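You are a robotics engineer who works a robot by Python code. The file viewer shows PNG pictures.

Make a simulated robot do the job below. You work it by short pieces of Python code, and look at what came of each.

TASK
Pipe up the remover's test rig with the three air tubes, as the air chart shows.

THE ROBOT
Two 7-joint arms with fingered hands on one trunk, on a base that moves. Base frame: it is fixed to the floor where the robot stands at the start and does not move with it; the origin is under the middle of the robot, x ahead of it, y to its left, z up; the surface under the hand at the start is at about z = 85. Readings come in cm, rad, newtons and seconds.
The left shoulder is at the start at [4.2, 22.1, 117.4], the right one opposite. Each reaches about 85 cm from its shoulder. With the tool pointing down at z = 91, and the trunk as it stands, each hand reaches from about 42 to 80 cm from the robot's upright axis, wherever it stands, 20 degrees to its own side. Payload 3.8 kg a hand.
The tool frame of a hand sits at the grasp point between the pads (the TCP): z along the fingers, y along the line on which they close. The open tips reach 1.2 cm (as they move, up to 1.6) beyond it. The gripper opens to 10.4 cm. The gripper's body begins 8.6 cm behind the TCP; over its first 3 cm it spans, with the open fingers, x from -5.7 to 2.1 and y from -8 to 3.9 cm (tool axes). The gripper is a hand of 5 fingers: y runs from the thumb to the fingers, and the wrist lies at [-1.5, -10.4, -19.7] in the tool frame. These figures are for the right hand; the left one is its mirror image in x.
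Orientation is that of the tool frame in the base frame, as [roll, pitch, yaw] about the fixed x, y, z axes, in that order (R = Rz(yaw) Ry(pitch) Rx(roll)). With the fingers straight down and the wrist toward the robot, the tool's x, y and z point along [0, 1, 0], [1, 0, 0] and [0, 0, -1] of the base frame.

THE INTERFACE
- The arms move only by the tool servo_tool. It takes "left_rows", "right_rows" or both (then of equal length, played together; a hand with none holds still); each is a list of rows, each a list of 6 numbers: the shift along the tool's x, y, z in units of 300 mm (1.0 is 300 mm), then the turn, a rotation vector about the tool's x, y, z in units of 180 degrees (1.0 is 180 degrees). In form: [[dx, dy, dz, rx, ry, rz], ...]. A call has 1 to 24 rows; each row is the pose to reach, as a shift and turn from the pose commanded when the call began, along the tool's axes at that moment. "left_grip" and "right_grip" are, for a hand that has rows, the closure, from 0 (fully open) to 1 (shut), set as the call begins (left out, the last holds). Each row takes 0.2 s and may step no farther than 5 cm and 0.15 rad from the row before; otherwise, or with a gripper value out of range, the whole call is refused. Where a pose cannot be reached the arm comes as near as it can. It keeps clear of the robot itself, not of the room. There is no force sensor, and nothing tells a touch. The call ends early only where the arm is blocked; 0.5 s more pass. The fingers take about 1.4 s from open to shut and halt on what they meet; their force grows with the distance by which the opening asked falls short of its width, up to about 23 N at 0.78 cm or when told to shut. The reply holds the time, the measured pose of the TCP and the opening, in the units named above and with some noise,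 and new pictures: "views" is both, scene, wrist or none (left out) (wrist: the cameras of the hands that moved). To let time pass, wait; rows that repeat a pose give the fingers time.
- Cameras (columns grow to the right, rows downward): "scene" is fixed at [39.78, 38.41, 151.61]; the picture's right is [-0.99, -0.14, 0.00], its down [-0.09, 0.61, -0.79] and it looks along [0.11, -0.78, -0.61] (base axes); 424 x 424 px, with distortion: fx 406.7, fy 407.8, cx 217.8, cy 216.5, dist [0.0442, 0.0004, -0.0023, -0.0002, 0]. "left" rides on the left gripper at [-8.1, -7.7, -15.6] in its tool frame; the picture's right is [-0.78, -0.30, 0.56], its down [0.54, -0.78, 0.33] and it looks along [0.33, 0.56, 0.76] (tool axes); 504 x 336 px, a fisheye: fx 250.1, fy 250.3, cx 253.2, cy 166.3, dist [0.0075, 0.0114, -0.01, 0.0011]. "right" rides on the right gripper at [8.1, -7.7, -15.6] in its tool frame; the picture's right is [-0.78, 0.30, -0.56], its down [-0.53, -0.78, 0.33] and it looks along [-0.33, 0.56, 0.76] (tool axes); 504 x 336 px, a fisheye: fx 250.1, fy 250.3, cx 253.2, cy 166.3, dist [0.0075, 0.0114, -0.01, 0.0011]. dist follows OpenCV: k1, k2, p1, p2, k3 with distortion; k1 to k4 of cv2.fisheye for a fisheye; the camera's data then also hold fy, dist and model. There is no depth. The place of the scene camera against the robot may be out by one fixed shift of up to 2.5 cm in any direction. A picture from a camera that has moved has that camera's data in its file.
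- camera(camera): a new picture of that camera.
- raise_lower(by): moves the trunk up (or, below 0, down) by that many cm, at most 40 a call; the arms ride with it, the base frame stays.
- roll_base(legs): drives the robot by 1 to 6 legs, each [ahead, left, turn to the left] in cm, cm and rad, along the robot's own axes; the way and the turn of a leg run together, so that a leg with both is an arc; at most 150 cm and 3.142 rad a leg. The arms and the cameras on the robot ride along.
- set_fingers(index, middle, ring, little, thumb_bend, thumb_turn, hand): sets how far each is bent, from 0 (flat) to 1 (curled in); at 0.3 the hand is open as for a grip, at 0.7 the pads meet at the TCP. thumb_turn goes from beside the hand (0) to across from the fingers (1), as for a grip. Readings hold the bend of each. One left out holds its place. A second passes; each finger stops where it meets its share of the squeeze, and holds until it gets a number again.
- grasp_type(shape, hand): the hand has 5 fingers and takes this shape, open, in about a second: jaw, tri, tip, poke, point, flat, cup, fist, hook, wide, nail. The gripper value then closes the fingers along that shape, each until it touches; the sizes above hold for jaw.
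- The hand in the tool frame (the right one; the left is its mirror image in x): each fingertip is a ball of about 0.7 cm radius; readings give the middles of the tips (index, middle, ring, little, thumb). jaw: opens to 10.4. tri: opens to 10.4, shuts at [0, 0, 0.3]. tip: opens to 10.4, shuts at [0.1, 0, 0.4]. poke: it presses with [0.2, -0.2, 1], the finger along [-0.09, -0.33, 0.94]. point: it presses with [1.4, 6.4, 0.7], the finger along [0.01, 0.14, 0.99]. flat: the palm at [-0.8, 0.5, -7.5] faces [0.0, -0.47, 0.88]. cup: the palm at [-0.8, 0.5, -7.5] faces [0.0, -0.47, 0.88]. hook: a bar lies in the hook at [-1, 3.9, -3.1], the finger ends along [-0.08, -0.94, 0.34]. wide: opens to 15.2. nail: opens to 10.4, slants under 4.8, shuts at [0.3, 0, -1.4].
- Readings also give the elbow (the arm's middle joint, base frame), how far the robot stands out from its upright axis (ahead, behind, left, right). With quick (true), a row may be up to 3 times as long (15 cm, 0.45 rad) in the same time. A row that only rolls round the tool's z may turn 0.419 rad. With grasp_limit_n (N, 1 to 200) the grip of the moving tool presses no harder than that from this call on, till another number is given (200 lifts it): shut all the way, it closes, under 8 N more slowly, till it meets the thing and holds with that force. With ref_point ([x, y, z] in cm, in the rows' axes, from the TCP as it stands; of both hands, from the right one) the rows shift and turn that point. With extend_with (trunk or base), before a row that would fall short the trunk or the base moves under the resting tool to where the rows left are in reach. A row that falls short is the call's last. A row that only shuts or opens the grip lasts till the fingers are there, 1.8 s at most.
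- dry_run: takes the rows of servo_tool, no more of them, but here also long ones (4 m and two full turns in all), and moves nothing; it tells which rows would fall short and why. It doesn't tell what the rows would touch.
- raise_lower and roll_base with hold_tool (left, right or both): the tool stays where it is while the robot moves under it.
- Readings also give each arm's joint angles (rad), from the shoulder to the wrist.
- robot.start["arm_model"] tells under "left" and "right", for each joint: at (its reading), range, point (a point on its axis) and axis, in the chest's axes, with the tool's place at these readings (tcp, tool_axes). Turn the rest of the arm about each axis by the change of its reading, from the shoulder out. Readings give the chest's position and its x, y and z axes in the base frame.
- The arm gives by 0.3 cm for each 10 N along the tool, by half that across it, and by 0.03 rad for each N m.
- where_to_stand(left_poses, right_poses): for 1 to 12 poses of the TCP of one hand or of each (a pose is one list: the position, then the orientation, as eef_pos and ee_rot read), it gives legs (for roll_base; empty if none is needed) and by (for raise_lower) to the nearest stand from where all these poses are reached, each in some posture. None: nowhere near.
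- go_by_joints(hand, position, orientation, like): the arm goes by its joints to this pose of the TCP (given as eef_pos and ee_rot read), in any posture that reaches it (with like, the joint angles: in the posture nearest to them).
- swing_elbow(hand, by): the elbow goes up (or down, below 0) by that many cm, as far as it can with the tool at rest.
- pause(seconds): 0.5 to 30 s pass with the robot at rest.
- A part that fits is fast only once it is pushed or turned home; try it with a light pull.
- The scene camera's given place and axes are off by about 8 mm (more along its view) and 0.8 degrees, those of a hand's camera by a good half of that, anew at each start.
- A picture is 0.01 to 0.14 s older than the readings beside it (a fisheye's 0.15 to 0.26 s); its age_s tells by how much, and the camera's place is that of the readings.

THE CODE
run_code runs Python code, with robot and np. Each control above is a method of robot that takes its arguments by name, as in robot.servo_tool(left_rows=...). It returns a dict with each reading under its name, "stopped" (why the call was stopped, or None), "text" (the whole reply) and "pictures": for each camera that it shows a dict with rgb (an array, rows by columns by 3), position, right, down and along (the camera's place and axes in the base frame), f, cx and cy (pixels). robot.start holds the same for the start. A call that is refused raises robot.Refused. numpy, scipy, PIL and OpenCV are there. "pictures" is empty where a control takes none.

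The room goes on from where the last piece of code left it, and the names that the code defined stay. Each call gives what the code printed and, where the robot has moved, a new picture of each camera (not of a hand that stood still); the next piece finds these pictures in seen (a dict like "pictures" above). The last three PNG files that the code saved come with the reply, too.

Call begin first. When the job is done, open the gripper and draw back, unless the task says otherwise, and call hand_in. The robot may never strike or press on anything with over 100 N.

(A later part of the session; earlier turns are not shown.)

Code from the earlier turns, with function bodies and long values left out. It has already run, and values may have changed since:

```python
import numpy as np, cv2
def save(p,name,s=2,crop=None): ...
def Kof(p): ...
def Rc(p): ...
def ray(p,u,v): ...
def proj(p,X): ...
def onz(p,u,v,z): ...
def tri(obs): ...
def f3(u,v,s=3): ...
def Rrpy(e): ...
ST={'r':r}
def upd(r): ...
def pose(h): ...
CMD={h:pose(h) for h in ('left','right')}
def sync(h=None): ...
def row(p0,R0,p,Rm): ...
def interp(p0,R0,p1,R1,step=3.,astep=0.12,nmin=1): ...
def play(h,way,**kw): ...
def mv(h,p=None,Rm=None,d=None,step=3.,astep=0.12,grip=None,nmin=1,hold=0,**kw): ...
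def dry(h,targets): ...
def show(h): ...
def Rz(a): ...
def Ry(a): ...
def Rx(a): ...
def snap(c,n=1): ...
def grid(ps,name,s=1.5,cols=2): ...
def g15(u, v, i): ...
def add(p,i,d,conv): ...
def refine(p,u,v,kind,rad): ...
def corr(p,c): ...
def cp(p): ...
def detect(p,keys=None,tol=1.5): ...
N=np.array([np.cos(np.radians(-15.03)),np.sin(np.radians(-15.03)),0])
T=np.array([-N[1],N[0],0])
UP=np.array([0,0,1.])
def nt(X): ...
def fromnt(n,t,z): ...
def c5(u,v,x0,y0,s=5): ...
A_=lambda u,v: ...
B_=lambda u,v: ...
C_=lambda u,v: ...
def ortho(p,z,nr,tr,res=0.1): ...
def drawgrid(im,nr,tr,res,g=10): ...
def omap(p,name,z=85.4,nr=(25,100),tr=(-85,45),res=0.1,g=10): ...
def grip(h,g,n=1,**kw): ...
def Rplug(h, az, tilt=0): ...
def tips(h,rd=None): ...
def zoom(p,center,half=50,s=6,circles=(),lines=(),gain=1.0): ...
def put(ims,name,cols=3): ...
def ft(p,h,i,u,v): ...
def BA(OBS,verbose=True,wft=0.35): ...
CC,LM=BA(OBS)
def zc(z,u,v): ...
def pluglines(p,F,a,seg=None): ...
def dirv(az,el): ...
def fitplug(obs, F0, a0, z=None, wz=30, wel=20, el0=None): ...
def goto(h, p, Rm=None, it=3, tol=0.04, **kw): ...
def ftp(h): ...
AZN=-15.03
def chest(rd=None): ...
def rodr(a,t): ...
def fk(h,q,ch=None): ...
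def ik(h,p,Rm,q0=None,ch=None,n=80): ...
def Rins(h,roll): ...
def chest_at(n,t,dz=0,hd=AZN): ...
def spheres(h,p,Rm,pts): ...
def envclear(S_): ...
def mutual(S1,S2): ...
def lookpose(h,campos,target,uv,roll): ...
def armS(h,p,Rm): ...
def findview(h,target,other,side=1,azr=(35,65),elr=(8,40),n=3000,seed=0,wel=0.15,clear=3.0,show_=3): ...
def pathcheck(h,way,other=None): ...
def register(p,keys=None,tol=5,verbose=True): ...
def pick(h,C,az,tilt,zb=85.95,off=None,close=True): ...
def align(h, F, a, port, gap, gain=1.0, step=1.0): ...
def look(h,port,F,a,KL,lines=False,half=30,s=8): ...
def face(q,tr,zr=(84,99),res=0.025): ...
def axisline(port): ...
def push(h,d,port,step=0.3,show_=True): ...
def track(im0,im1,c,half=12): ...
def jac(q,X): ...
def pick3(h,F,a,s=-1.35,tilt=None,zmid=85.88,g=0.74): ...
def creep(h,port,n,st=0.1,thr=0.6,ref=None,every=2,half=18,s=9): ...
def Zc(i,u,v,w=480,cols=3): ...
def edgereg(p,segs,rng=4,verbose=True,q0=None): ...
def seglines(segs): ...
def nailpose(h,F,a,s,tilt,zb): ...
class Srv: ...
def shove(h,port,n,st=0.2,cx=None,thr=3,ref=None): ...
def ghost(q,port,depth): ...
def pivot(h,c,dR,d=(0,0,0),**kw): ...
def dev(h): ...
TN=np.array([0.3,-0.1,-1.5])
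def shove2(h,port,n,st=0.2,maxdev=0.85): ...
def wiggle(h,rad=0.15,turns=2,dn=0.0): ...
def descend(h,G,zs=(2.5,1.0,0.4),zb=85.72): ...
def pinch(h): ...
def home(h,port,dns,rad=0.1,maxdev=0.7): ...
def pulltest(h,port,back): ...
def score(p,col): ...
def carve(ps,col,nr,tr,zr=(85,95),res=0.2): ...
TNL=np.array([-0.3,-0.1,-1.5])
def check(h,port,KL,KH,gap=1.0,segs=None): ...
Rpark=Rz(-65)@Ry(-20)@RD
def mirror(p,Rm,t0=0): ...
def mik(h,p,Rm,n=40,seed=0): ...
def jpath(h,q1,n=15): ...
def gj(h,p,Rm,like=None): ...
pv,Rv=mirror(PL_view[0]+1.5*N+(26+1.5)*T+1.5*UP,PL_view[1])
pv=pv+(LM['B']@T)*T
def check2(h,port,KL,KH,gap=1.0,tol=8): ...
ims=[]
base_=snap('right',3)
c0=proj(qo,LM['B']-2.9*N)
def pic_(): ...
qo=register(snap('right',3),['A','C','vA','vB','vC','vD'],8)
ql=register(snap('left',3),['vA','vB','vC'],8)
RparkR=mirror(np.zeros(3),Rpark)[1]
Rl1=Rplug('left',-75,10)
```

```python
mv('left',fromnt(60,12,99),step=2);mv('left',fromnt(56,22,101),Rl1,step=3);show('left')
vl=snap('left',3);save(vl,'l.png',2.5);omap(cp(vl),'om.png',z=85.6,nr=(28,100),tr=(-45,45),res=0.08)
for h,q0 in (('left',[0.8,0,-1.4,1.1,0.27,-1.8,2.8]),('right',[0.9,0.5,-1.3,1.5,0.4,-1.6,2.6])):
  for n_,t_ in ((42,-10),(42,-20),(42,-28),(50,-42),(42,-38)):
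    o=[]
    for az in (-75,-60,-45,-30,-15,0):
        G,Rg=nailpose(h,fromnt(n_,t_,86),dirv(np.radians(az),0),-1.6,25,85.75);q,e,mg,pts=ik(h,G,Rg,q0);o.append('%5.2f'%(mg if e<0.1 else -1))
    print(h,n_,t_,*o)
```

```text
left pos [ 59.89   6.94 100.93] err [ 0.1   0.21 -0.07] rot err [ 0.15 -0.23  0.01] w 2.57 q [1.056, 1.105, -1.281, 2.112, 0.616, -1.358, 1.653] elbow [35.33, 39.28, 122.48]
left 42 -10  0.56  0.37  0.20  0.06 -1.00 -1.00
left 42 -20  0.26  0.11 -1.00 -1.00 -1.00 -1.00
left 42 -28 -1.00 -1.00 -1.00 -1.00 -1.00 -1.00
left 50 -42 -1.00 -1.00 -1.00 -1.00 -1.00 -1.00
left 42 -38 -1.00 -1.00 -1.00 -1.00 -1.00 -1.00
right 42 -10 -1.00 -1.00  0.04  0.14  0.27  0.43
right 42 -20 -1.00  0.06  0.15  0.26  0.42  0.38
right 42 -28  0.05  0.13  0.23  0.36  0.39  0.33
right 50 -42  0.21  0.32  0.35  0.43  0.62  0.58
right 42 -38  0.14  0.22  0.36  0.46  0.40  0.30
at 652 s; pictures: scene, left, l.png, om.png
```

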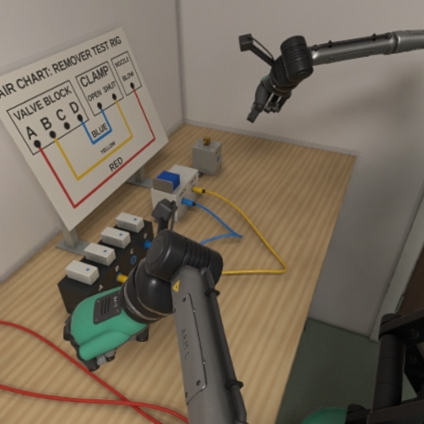

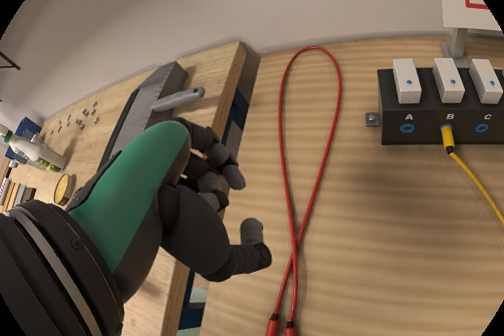

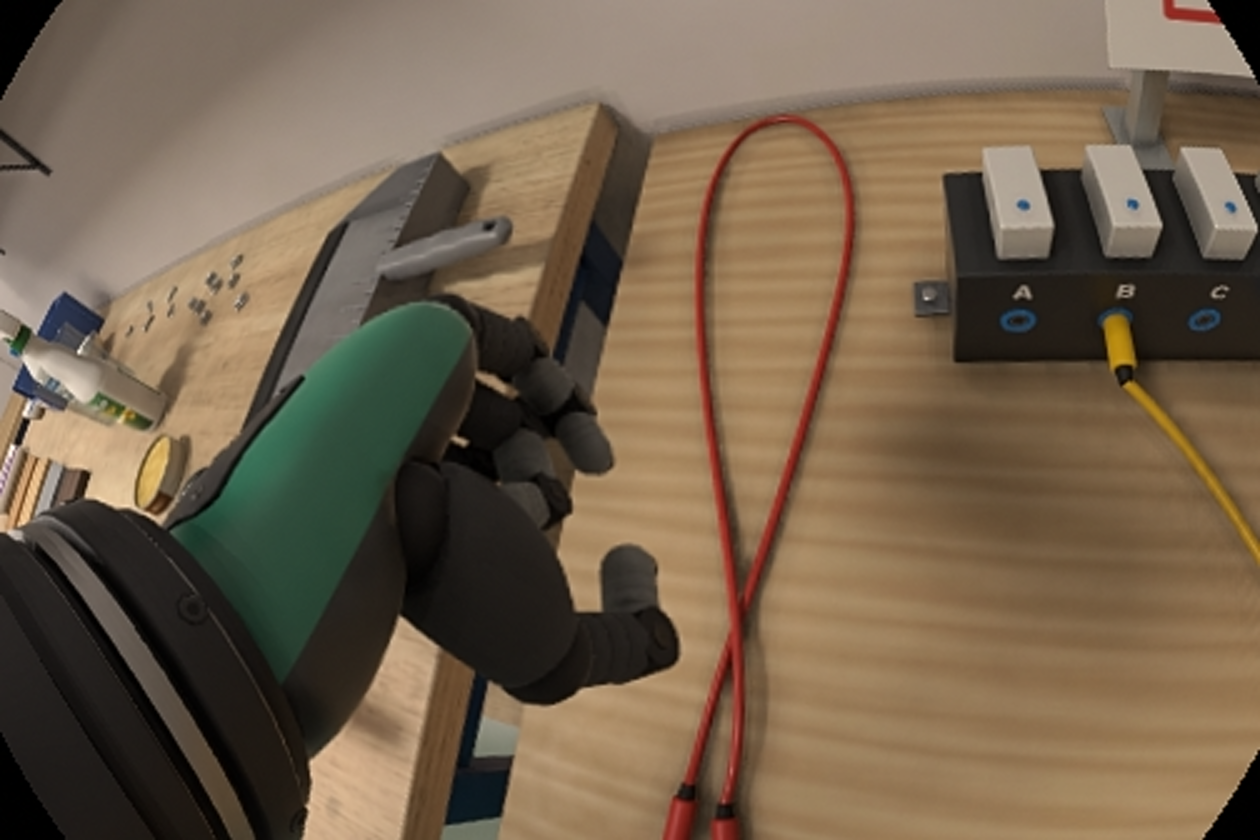

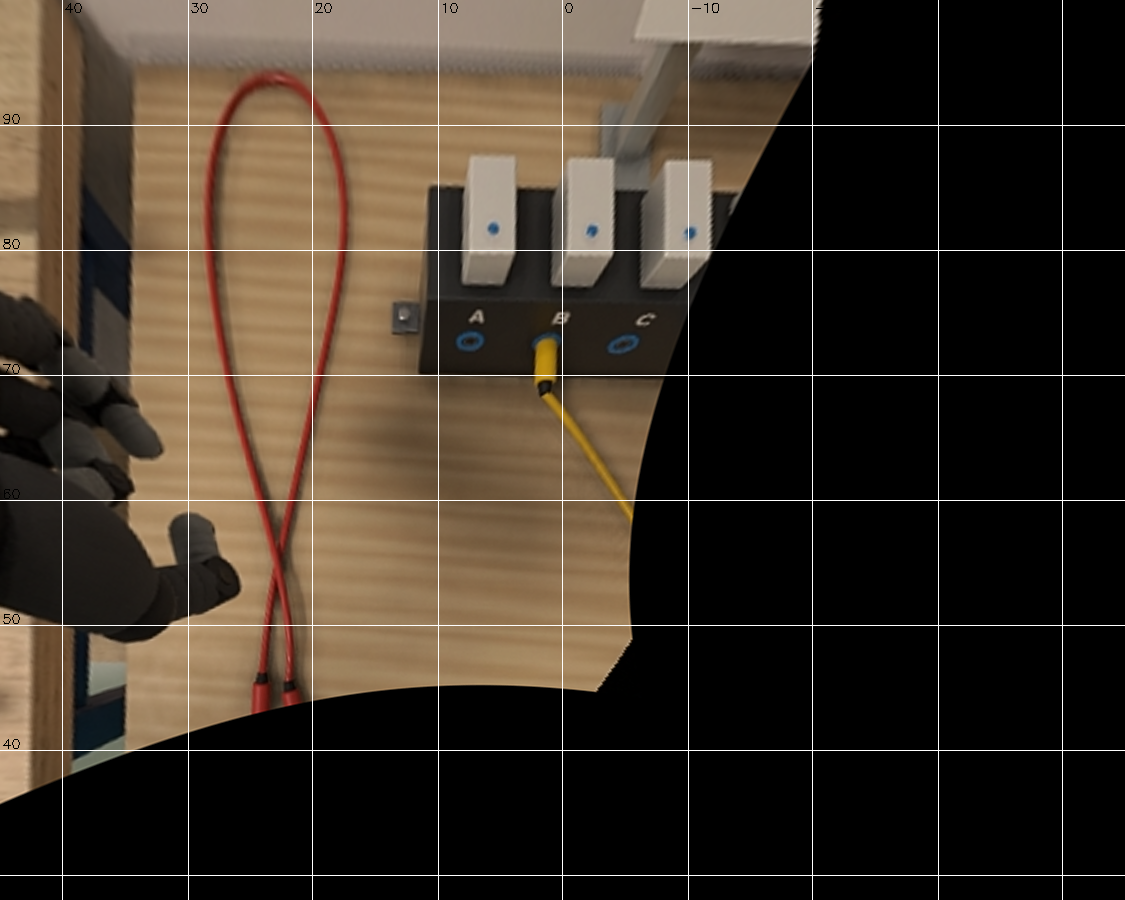

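```python
Fr0=fromnt(42,21.6,85.92);ar0=dirv(np.radians(-190),0)
G,Rg=nailpose('left',Fr0,ar0,-1.6,18,85.75)
W=[(fromnt(50,20,99),Rplug('left',-130,14)),(G+9*UP-2*T,Rg),(G+5*UP-2*T,Rg)]
pathcheck('left',W);print(dry('left',W))
```

```text
path: ikerr 0.00 margin 0.34 env 0.4 mutual 37.5
every row is in reach
left fingertips at the last pose, as now bent (base frame): [[46.9, 5.7, 90.7], [49.2, 7.6, 93.6], [51.1, 7.7, 93.7], [52.4, 7.7, 94.0], [47.6, 9.7, 90.8]]
at 652 s; pictures: scene
```

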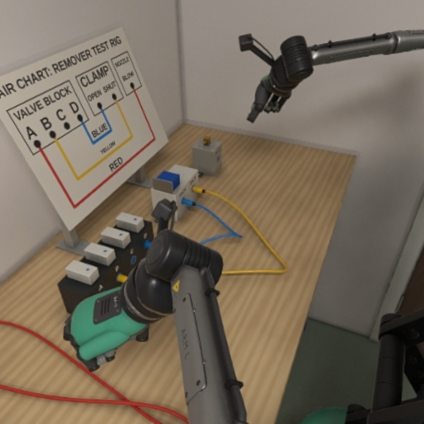

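```python
for p_,R_ in W: r=mv('left',p_,R_,step=2.5,hold=0)
mv('left',hold=2);show('left')
P,Ro,pts,_=fk('left',ST['r']['left_joint angles']);S_=spheres('left',P,Ro,pts);print(np.c_[nt(S_[:,:3]),S_[:,3]])
v=snap('left',3);Z=[zoom(v,Fr0+1*T,60,8,gain=1.2)];put(Z,'a.png');omap(cp(v),'om.png',z=85.9,nr=(34,54),tr=(12,32),res=0.025,g=2)
```

```text
left pos [47.1   7.69 89.17] err [ 0.11 -0.01 -0.1 ] rot err [ 0.24  0.24 -0.15] w 2.57 q [0.934, 1.058, -1.381, 1.641, 1.984, -1.1, -1.079] elbow [34.96, 38.14, 119.97]
[[ 43.75  19.65  90.27   2.8 ]
 [ 46.59  19.89  94.07   5.5 ]
 [ 48.06  23.01  99.3    5.5 ]
 [ 49.13  27.1  103.58   5.  ]
 [ 50.17  30.6  107.57   5.5 ]
 [ 40.03  27.03 106.69   3.5 ]
 [ 46.24  32.96 109.47   4.5 ]
 [ 41.65  35.66 111.66   4.5 ]
 [ 37.06  38.37 113.85   4.5 ]
 [ 32.47  41.08 116.03   4.5 ]
 [ 27.87  43.78 118.22   4.5 ]
 [ 23.94  46.1  120.1    6.5 ]
 [ 19.79  38.92 123.06   6.  ]
 [ 15.64  31.74 126.02   6.  ]]
at 658 s; pictures: scene, left, a.png, om.png
```

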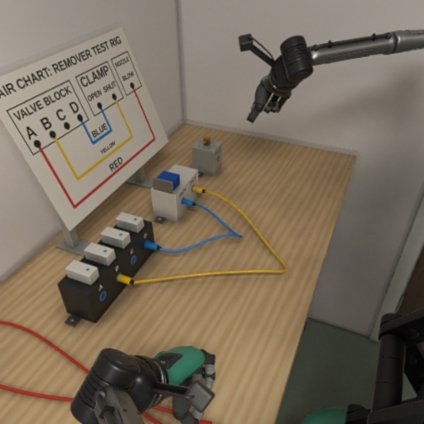

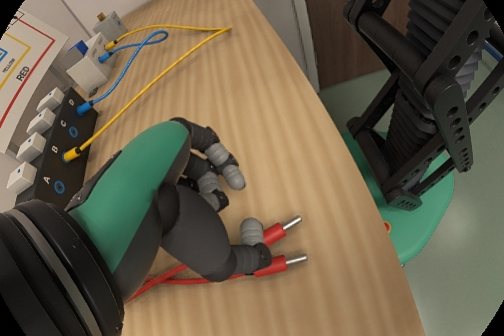

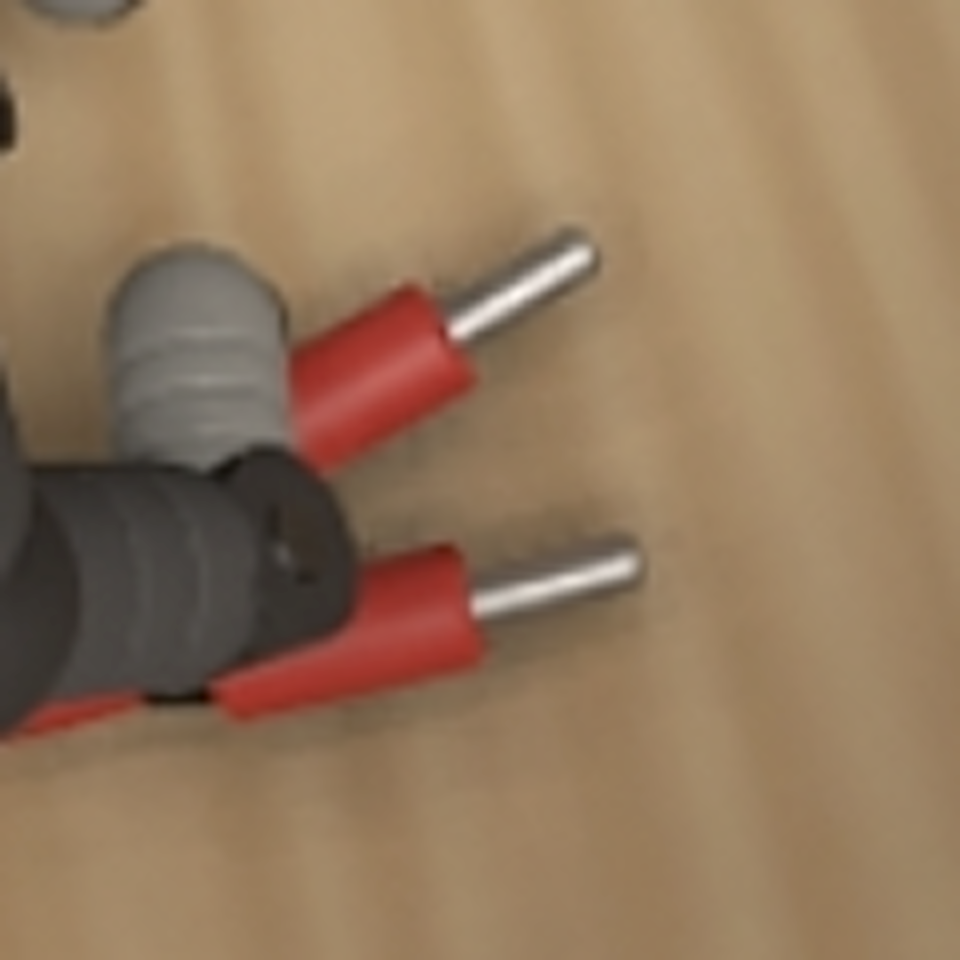

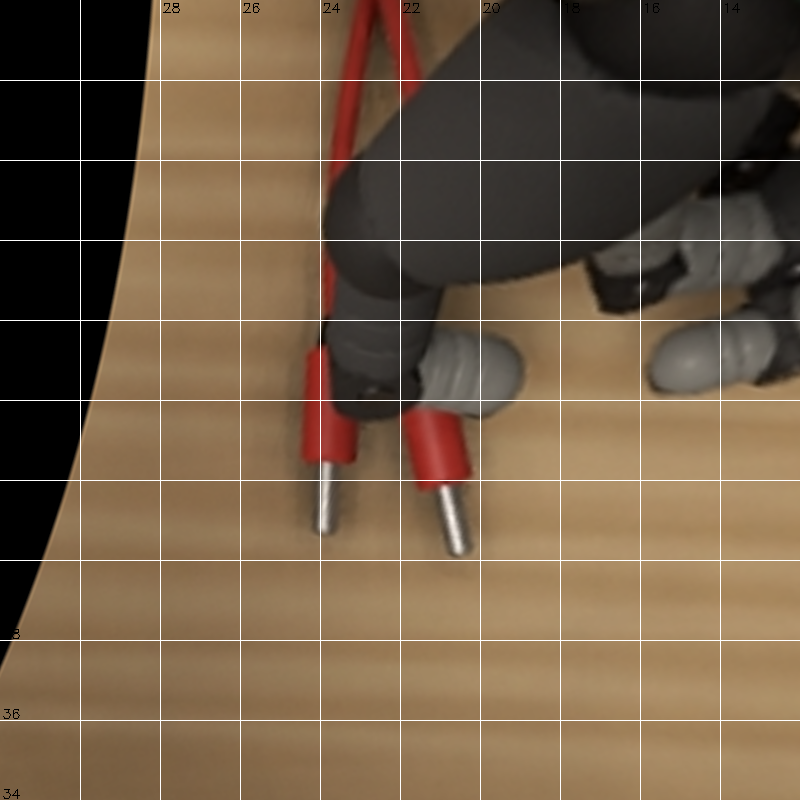

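```python
Rs=Rplug('left',-150,12);th=np.array(ST['r']['left_fingertips'])[4];print(th)
def thp(n_,t_,z_,R_=None): return fromnt(n_,t_,z_)-(Rs if R_ is None else R_)@th
mv('left',thp(40.5,22.15,89),Rs,step=2,hold=1)
for z_ in (87.2,86.4,86.0):
    mv('left',thp(40.5,22.15,z_),step=0.6,hold=1);print(nt(tips('left')[[0,4]]).ravel(),nt(pose('left')[0]-CMD['left'][0]))
v=snap('left',2);Z=[zoom(v,(255,225),70,5,gain=1.2)]
way=[]
for s in np.linspace(0,1,9)[1:]:
    an=np.radians(175+52*s);r_=4.9-0.8*s;way.append((thp(45.4+r_*np.cos(an),21.7+r_*np.sin(an),85.98),Rs))
play('left',way+[way[-1]]);print(nt(tips('left')[[0,4]]).ravel())
v=snap('left',2);Z.append(zoom(v,(255,225),70,5,gain=1.2));put(Z,'a.png');omap(cp(v),'om.png',z=85.9,nr=(34,54),tr=(12,32),res=0.025,g=2)
```

```text
[-0.23 -2.15 -1.5 ]
[43.42 19.32 87.06 40.5  22.24 87.12] [ 0.    0.08 -0.07]
[43.48 19.2  86.43 40.55 22.12 86.49] [ 0.05 -0.04  0.1 ]
[43.42 19.25 86.04 40.5  22.17 86.1 ] [-0.    0.02  0.11]
[45.39 15.84 85.9  42.47 18.76 85.96]
at 664 s; pictures: scene, left, a.png, om.png
```

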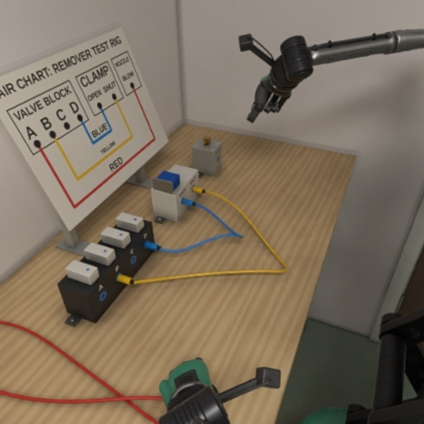

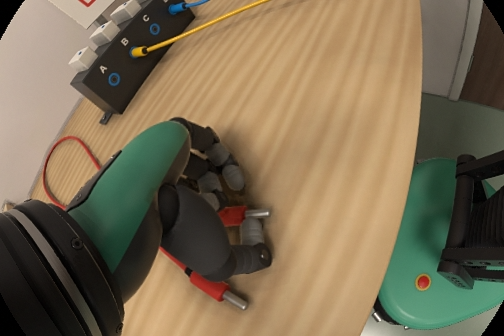

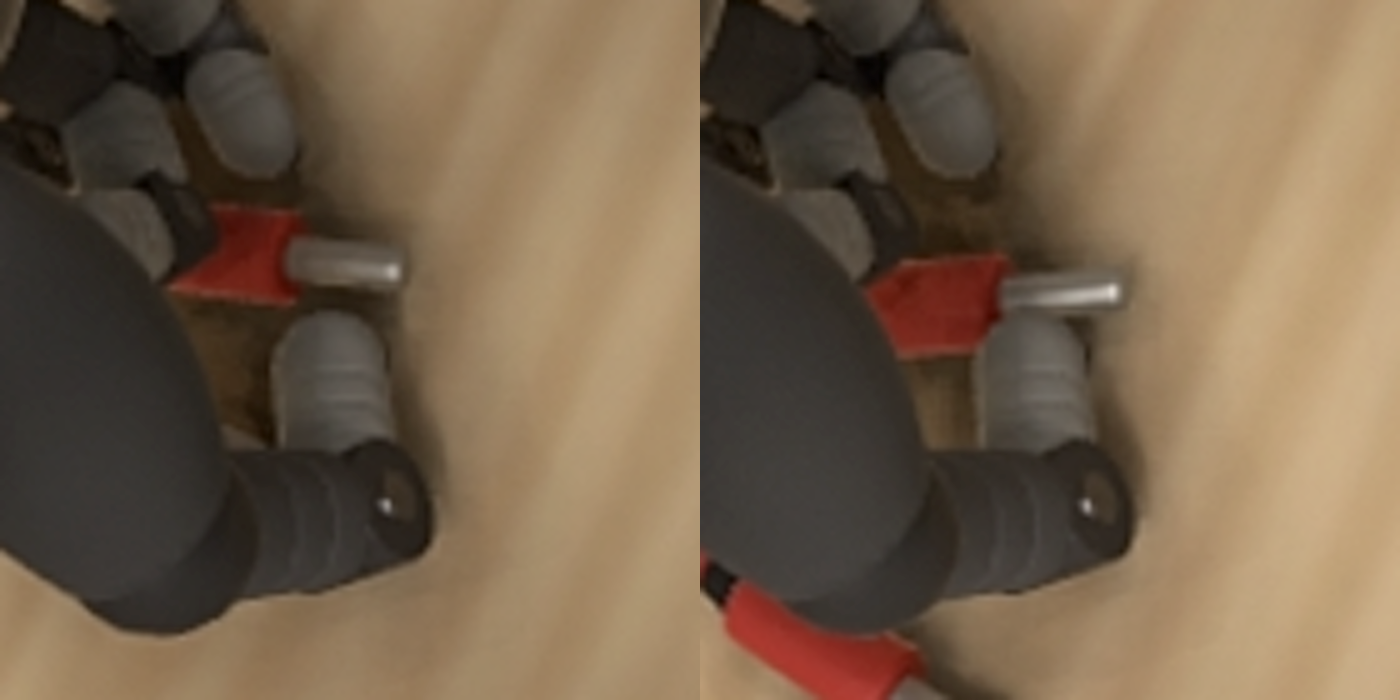

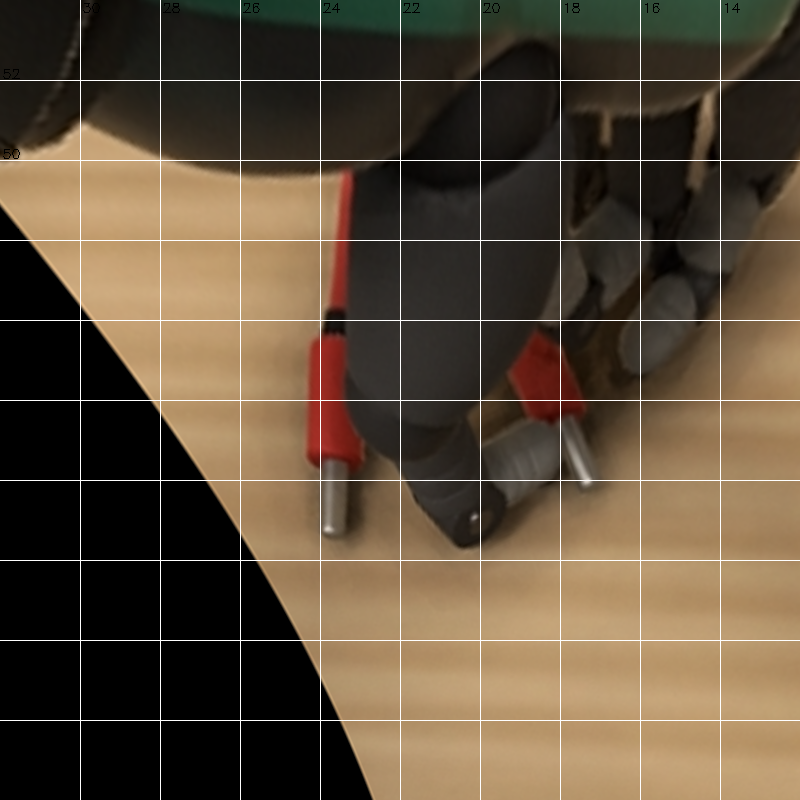

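```python
mv('left',d=0.3*T-0.2*N,hold=1);mv('left',d=3*UP,step=1)
Fr=fromnt(43.6,18.0,85.92);ar=dirv(np.radians(AZN+204),0)
G,Rg=nailpose('left',Fr,ar,-1.6,18,85.75);mv('left',G+2.5*UP,Rg,step=1.5,hold=2)
v=snap('left',3);Z=[zoom(v,Fr-1*ar,45,8,lines=pluglines(v,Fr,ar),gain=1.3),zoom(v,Fr-1*ar,45,8,gain=1.3)];put(Z,'a.png')
```

```text
at 667 s; pictures: scene, left, a.png
```

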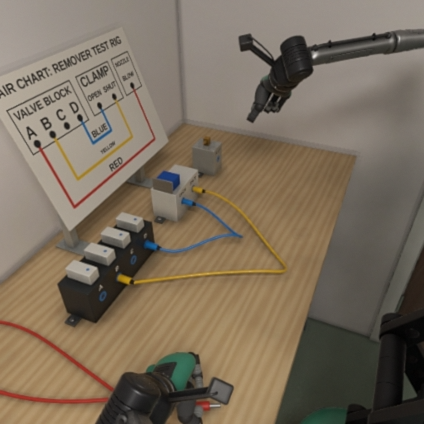

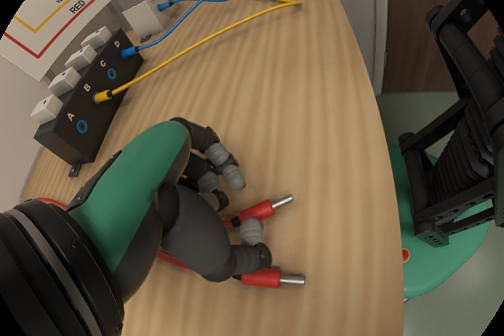

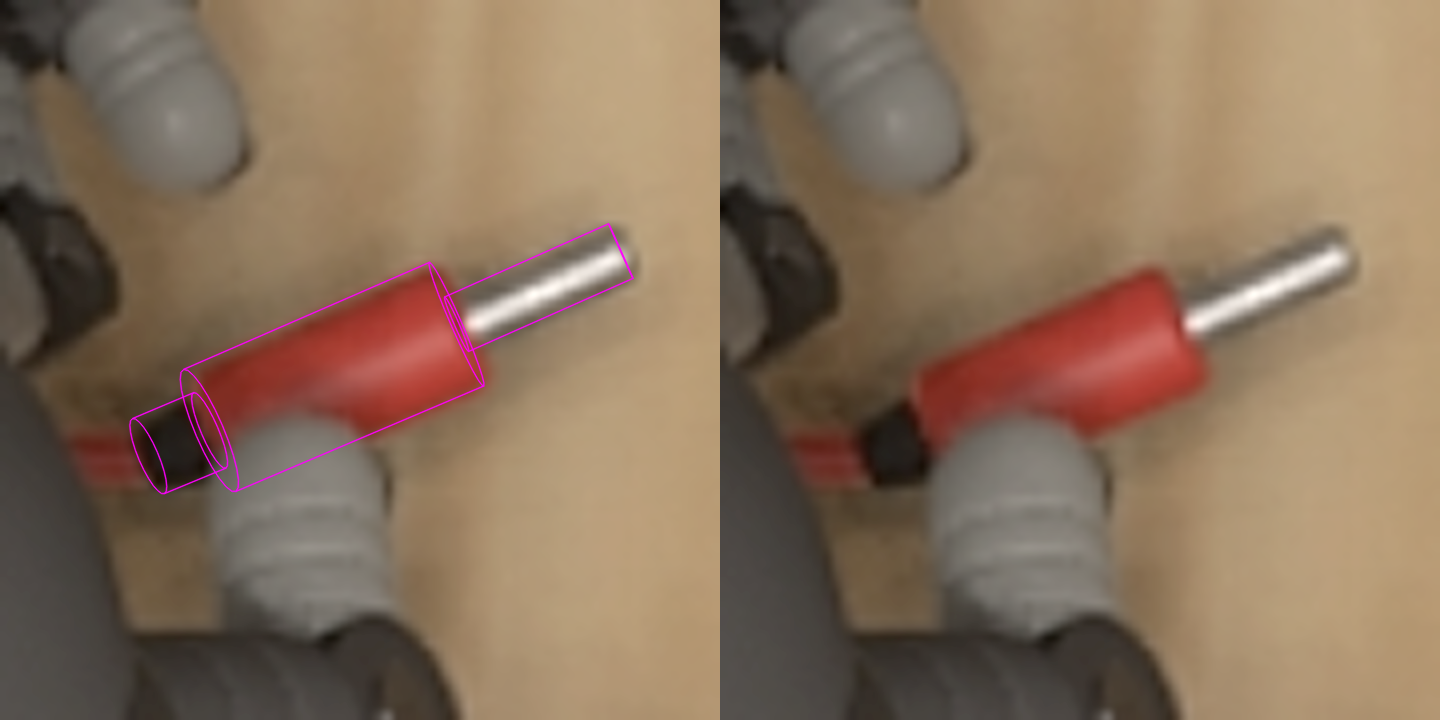

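```python
def take(h):
    grip(h,1.0,5,grasp_limit_n=8);ftp(h)
    mv(h,d=1.0*UP,step=0.5,hold=1);ftp(h)
    c_=(250,205) if h=='left' else (254,205)
    Z=[zoom(snap(h,2),c_,45,8,gain=1.4)]
    grip(h,1.0,5,grasp_limit_n=200);ftp(h)
    Z.append(zoom(snap(h,2),c_,45,8,gain=1.4));put(Z,'a.png')
Fr=Fr+0.05*ar;lat=np.cross(UP,ar)
G,Rg=nailpose('left',Fr,ar,-1.6,18,85.75);G=G+0.25*lat
if descend('left',G,zs=(1.5,0.8,0.4),zb=85.72): take('left')
```

```text
1.5 [45.86 16.57 87.18 44.19 20.34 87.26] [-0.13  0.06 -0.01]
0.8 [46.08 16.43 86.53 44.41 20.21 86.59] [ 0.1  -0.08  0.03]
0.4 [46.06 16.46 86.12 44.39 20.24 86.18] [ 0.08 -0.05  0.02]
[46.05 16.58 85.89 44.37 20.35 85.97] [0.06 0.07 0.23]
w 2.55 tips [-0.2   1.98 -1.43  0.76 -0.26 -4.7  -0.23 -2.15 -1.5 ] bend [0.71, 0.93, 0.95, 0.96, 0.5, 1.0]
w 0.87 tips [-0.33  1.05 -1.4   0.75 -0.34 -5.8  -0.26 -1.32 -1.43] bend [0.74, 1.0, 1.0, 1.0, 0.5, 1.0]
w 0.87 tips [-0.33  1.05 -1.4   0.79 -0.21 -5.91 -0.26 -1.32 -1.43] bend [0.74, 1.0, 1.0, 1.0, 0.5, 1.0]
w 0.62 tips [-0.49  0.94 -1.44  0.79 -0.21 -5.91 -0.18 -1.3  -1.49] bend [0.75, 1.0, 1.0, 1.0, 0.5, 1.0]
at 674 s; pictures: scene, left, a.png
```

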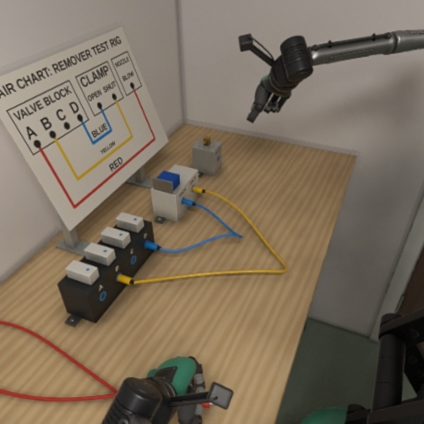

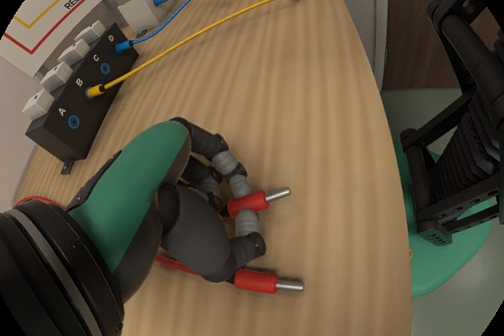

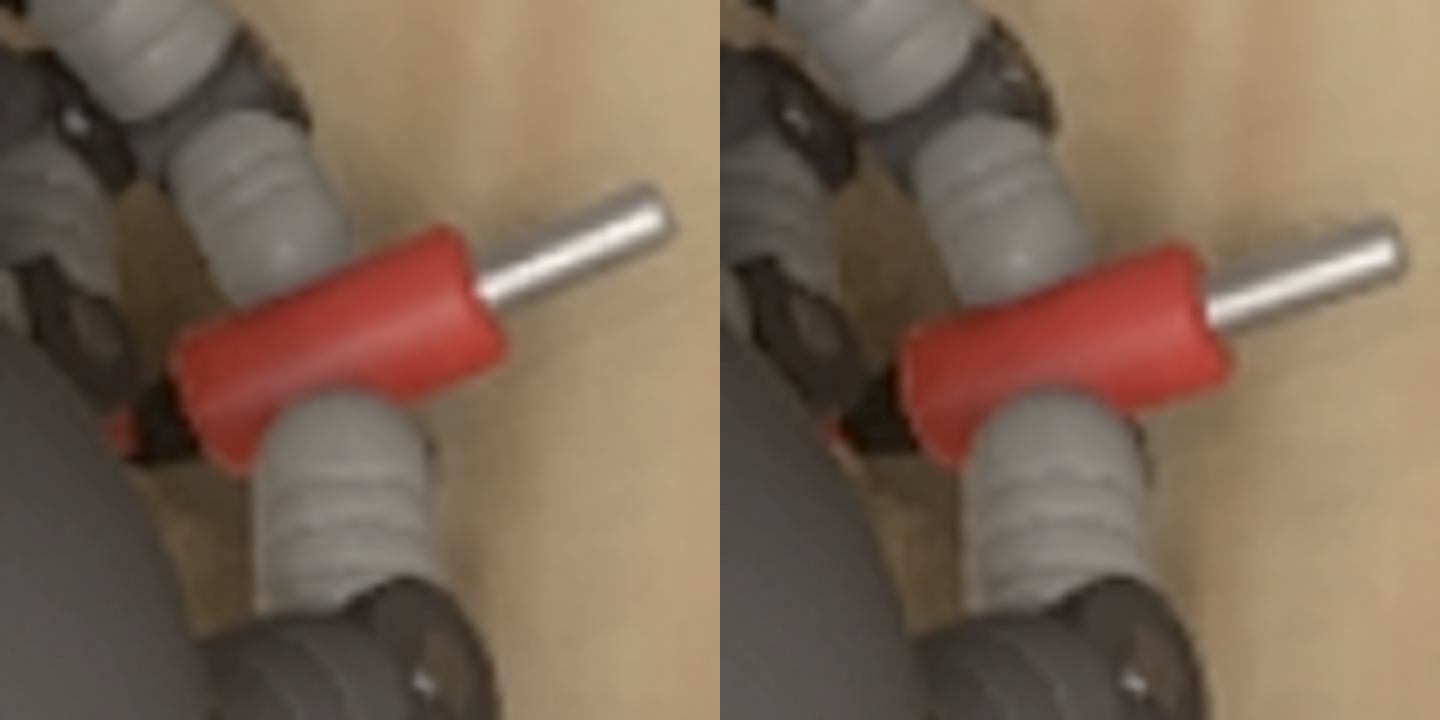

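```python
Pr=fromnt(58,-36,110)
pathcheck('right',[(Pr,RparkR)]);print(dry('right',[(Pr,RparkR)]))
mv('right',Pr,RparkR,step=3);show('right')
def carry(h,n_,t_,z_,az,tilt=18,step=1.5,**kw):
    R_=Rplug(h,az,tilt);return mv(h,fromnt(n_,t_,z_)-R_@(TNL if h=='left' else TN),R_,step=step,astep=0.08,**kw)
carry('left',44,14,91,-160);carry('left',42,2,93,-125,hold=1);ftp('left');show('left')
vr=snap('right',2);save(vr,'r.png',2.5)
```

```text
path: ikerr 0.00 margin 0.38 env 13.1 mutual 51.4
every row is in reach
right fingertips at the last pose, as now bent (base frame): [[47.8, -48.8, 112.2], [45.6, -51.7, 114.4], [46.1, -53.3, 115.1], [46.5, -54.4, 115.7], [44.6, -51.1, 110.8]]
right pos [ 46.78 -49.72 110.2 ] err [0.1  0.09 0.2 ] rot err [ 0.04 -0.15  0.31] w 2.56 q [1.213, 1.45, -1.286, 1.592, 2.391, -0.846, -1.129] elbow [2.27, -53.15, 128.44]
w 0.62 tips [-0.49  0.94 -1.44  0.79 -0.21 -5.91 -0.18 -1.32 -1.47] bend [0.75, 1.0, 1.0, 1.0, 0.5, 1.0]
left pos [41.18 -9.15 91.54] err [0.12 0.01 0.06] rot err [-0.02  0.05 -0.01] w 0.62 q [0.703, 0.902, -1.358, 2.211, 0.403, -0.906, 1.215] elbow [34.21, 35.52, 114.44]
at 682 s; pictures: scene, right, left, r.png
```

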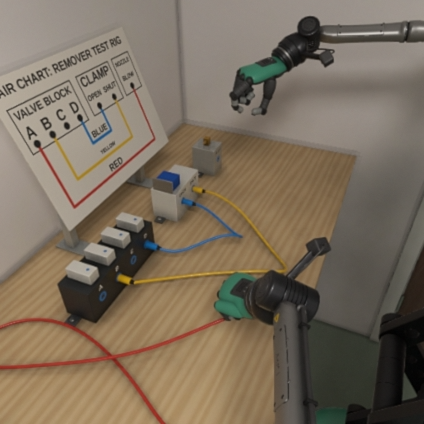

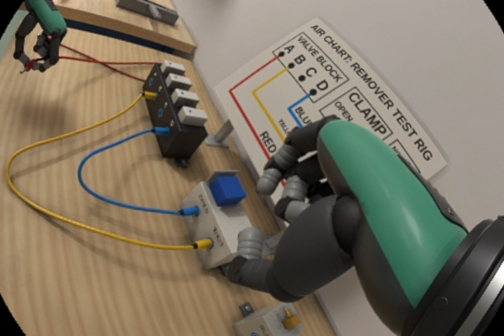

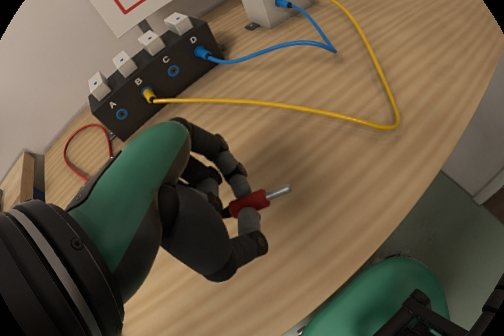

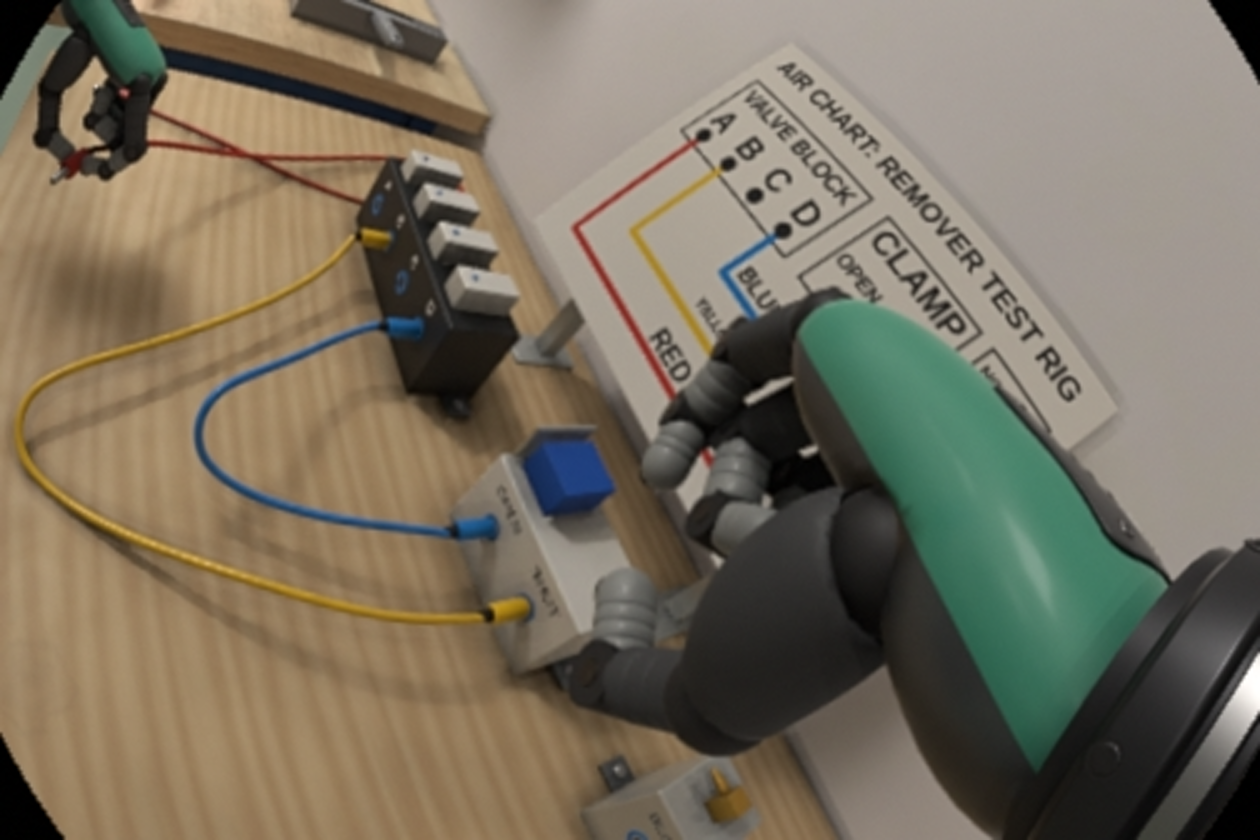

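```python
sc=snap('scene',2);omap(cp(sc),'om.png',z=85.6,nr=(28,100),tr=(-60,40),res=0.1)
omap(cp(vr),'om2.png',z=85.6,nr=(28,100),tr=(-60,40),res=0.1)
```

```text
at 682 s; pictures: om.png, om2.png
```

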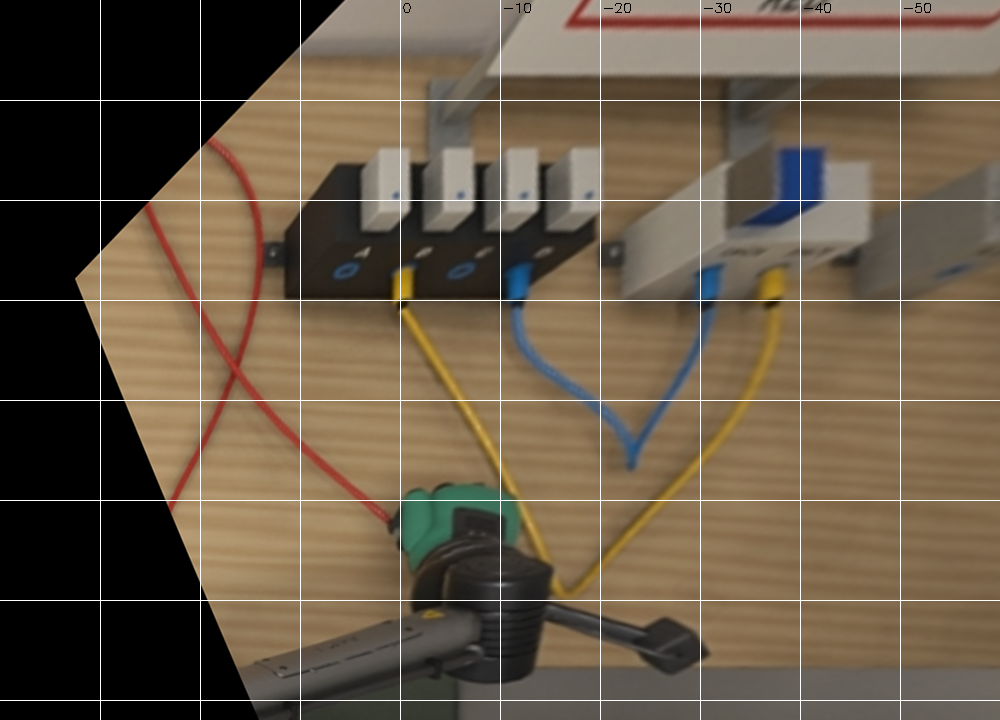

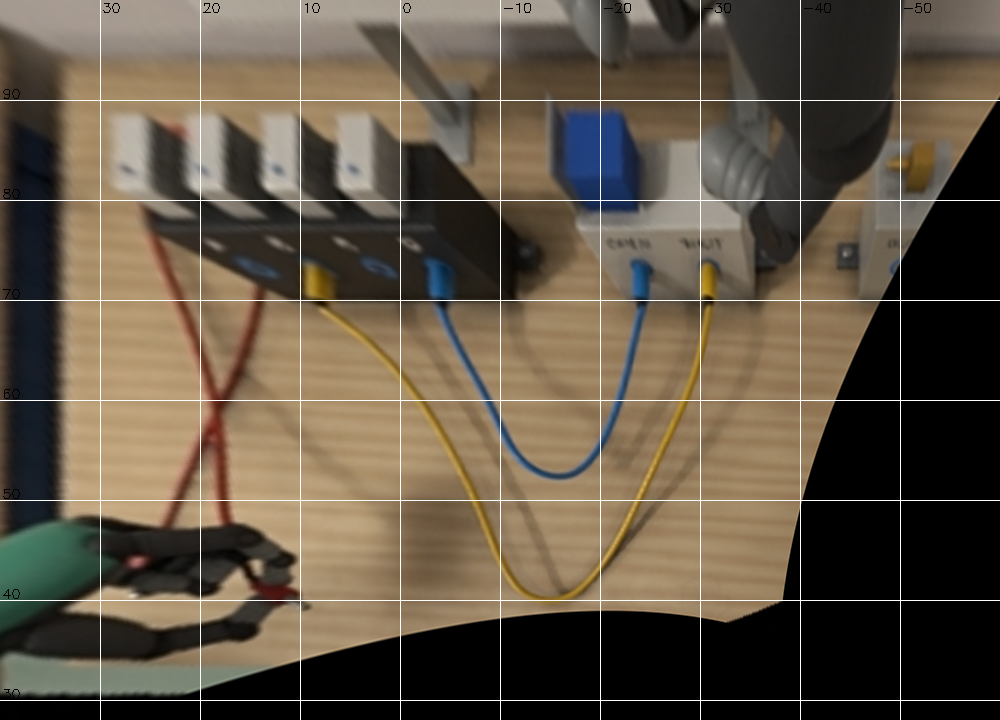

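```python
def cpose(h,n_,t_,z_,az,tilt=18):
    R_=Rplug(h,az,tilt);return fromnt(n_,t_,z_)-R_@(TNL if h=='left' else TN),R_
W=[cpose('left',46,4,106,-125,25),cpose('left',50,0,120,-120,40),cpose('left',46,-20,120,-105,40)]
pathcheck('left',W);print(dry('left',W))
```

```text
path: ikerr 0.00 margin 0.22 env 5.9 mutual 13.8
every row is in reach
left fingertips at the last pose, as now bent (base frame): [[40.1, -31.7, 120.0], [40.0, -27.7, 122.7], [40.3, -26.0, 122.0], [40.5, -24.8, 121.7], [38.0, -31.0, 120.1]]
at 682 s; pictures: scene
```

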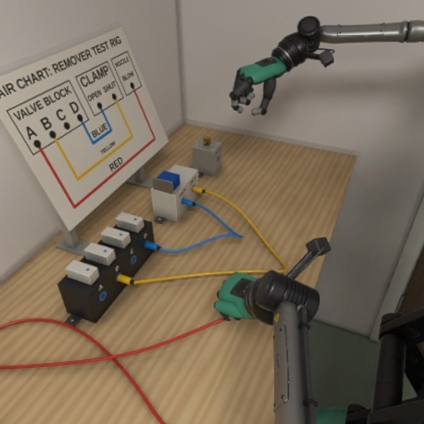

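```python
mv('left',*W[0],step=2,astep=0.08,hold=1);p1=snap('scene');r1=snap('right')
mv('left',*W[1],step=2,astep=0.08,hold=3);ftp('left');p2=snap('scene');r2=snap('right')
grid([p1,p2],'a.png',1.7,2);grid([r1,r2],'b.png',1.5,2)
```

```text
w 0.6 tips [-0.49  0.94 -1.44  0.79 -0.21 -5.91 -0.46 -1.3  -1.51] bend [0.75, 1.0, 1.0, 1.0, 0.5, 1.0]
at 686 s; pictures: scene, left, a.png, b.png
```

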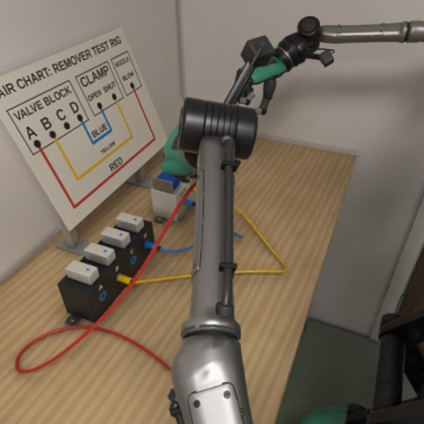

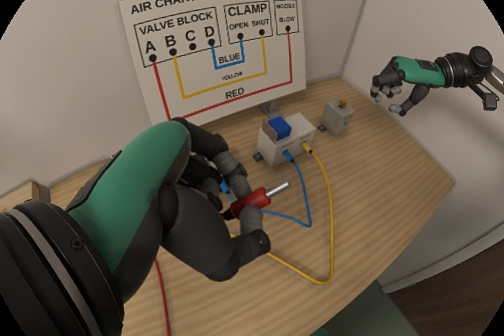

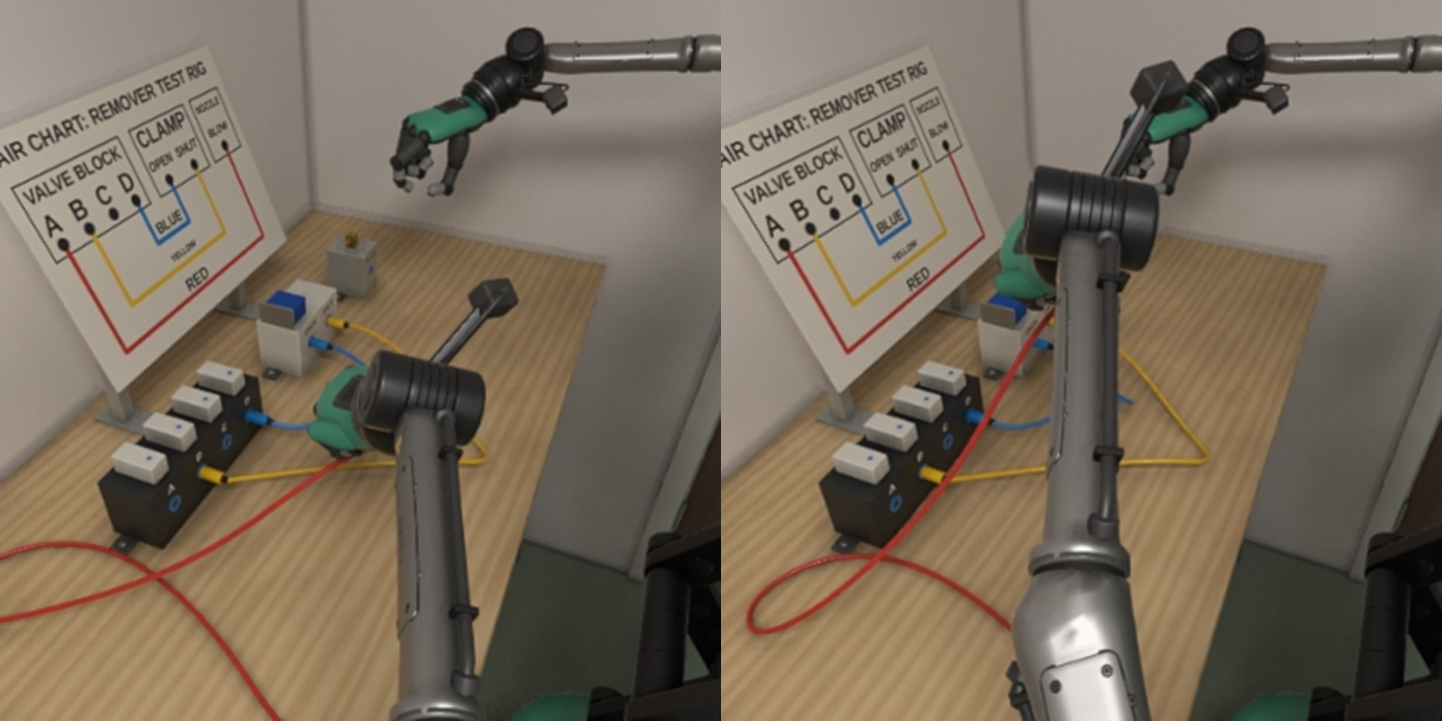

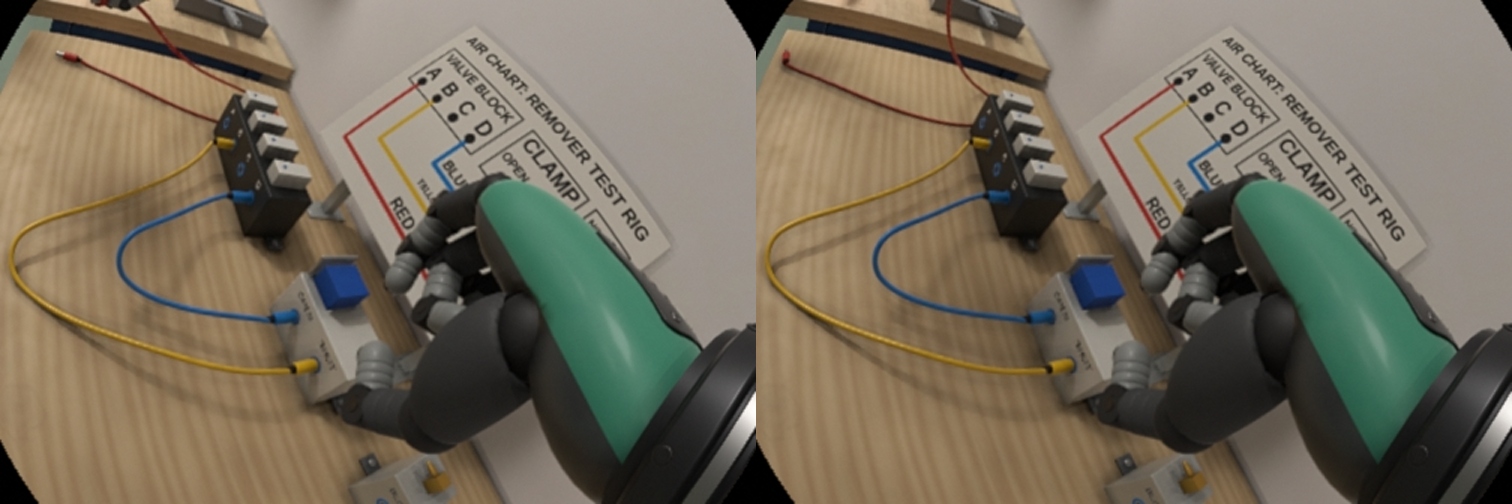

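```python
omap(cp(r2),'om2.png',z=85.9,nr=(28,100),tr=(-10,40),res=0.1)
W=[cpose('left',60,6,128,-115,50),cpose('left',64,10,142,-105,65)]
pathcheck('left',W);print(dry('left',W))
```

```text
path: ikerr 0.00 margin 0.42 env 18.7 mutual 32.3
every row is in reach
left fingertips at the last pose, as now bent (base frame): [[65.3, -7.3, 142.1], [65.4, -2.6, 142.8], [65.6, -1.3, 141.6], [65.7, -0.4, 140.8], [63.2, -6.7, 142.2]]
at 686 s; pictures: scene, om2.png
```

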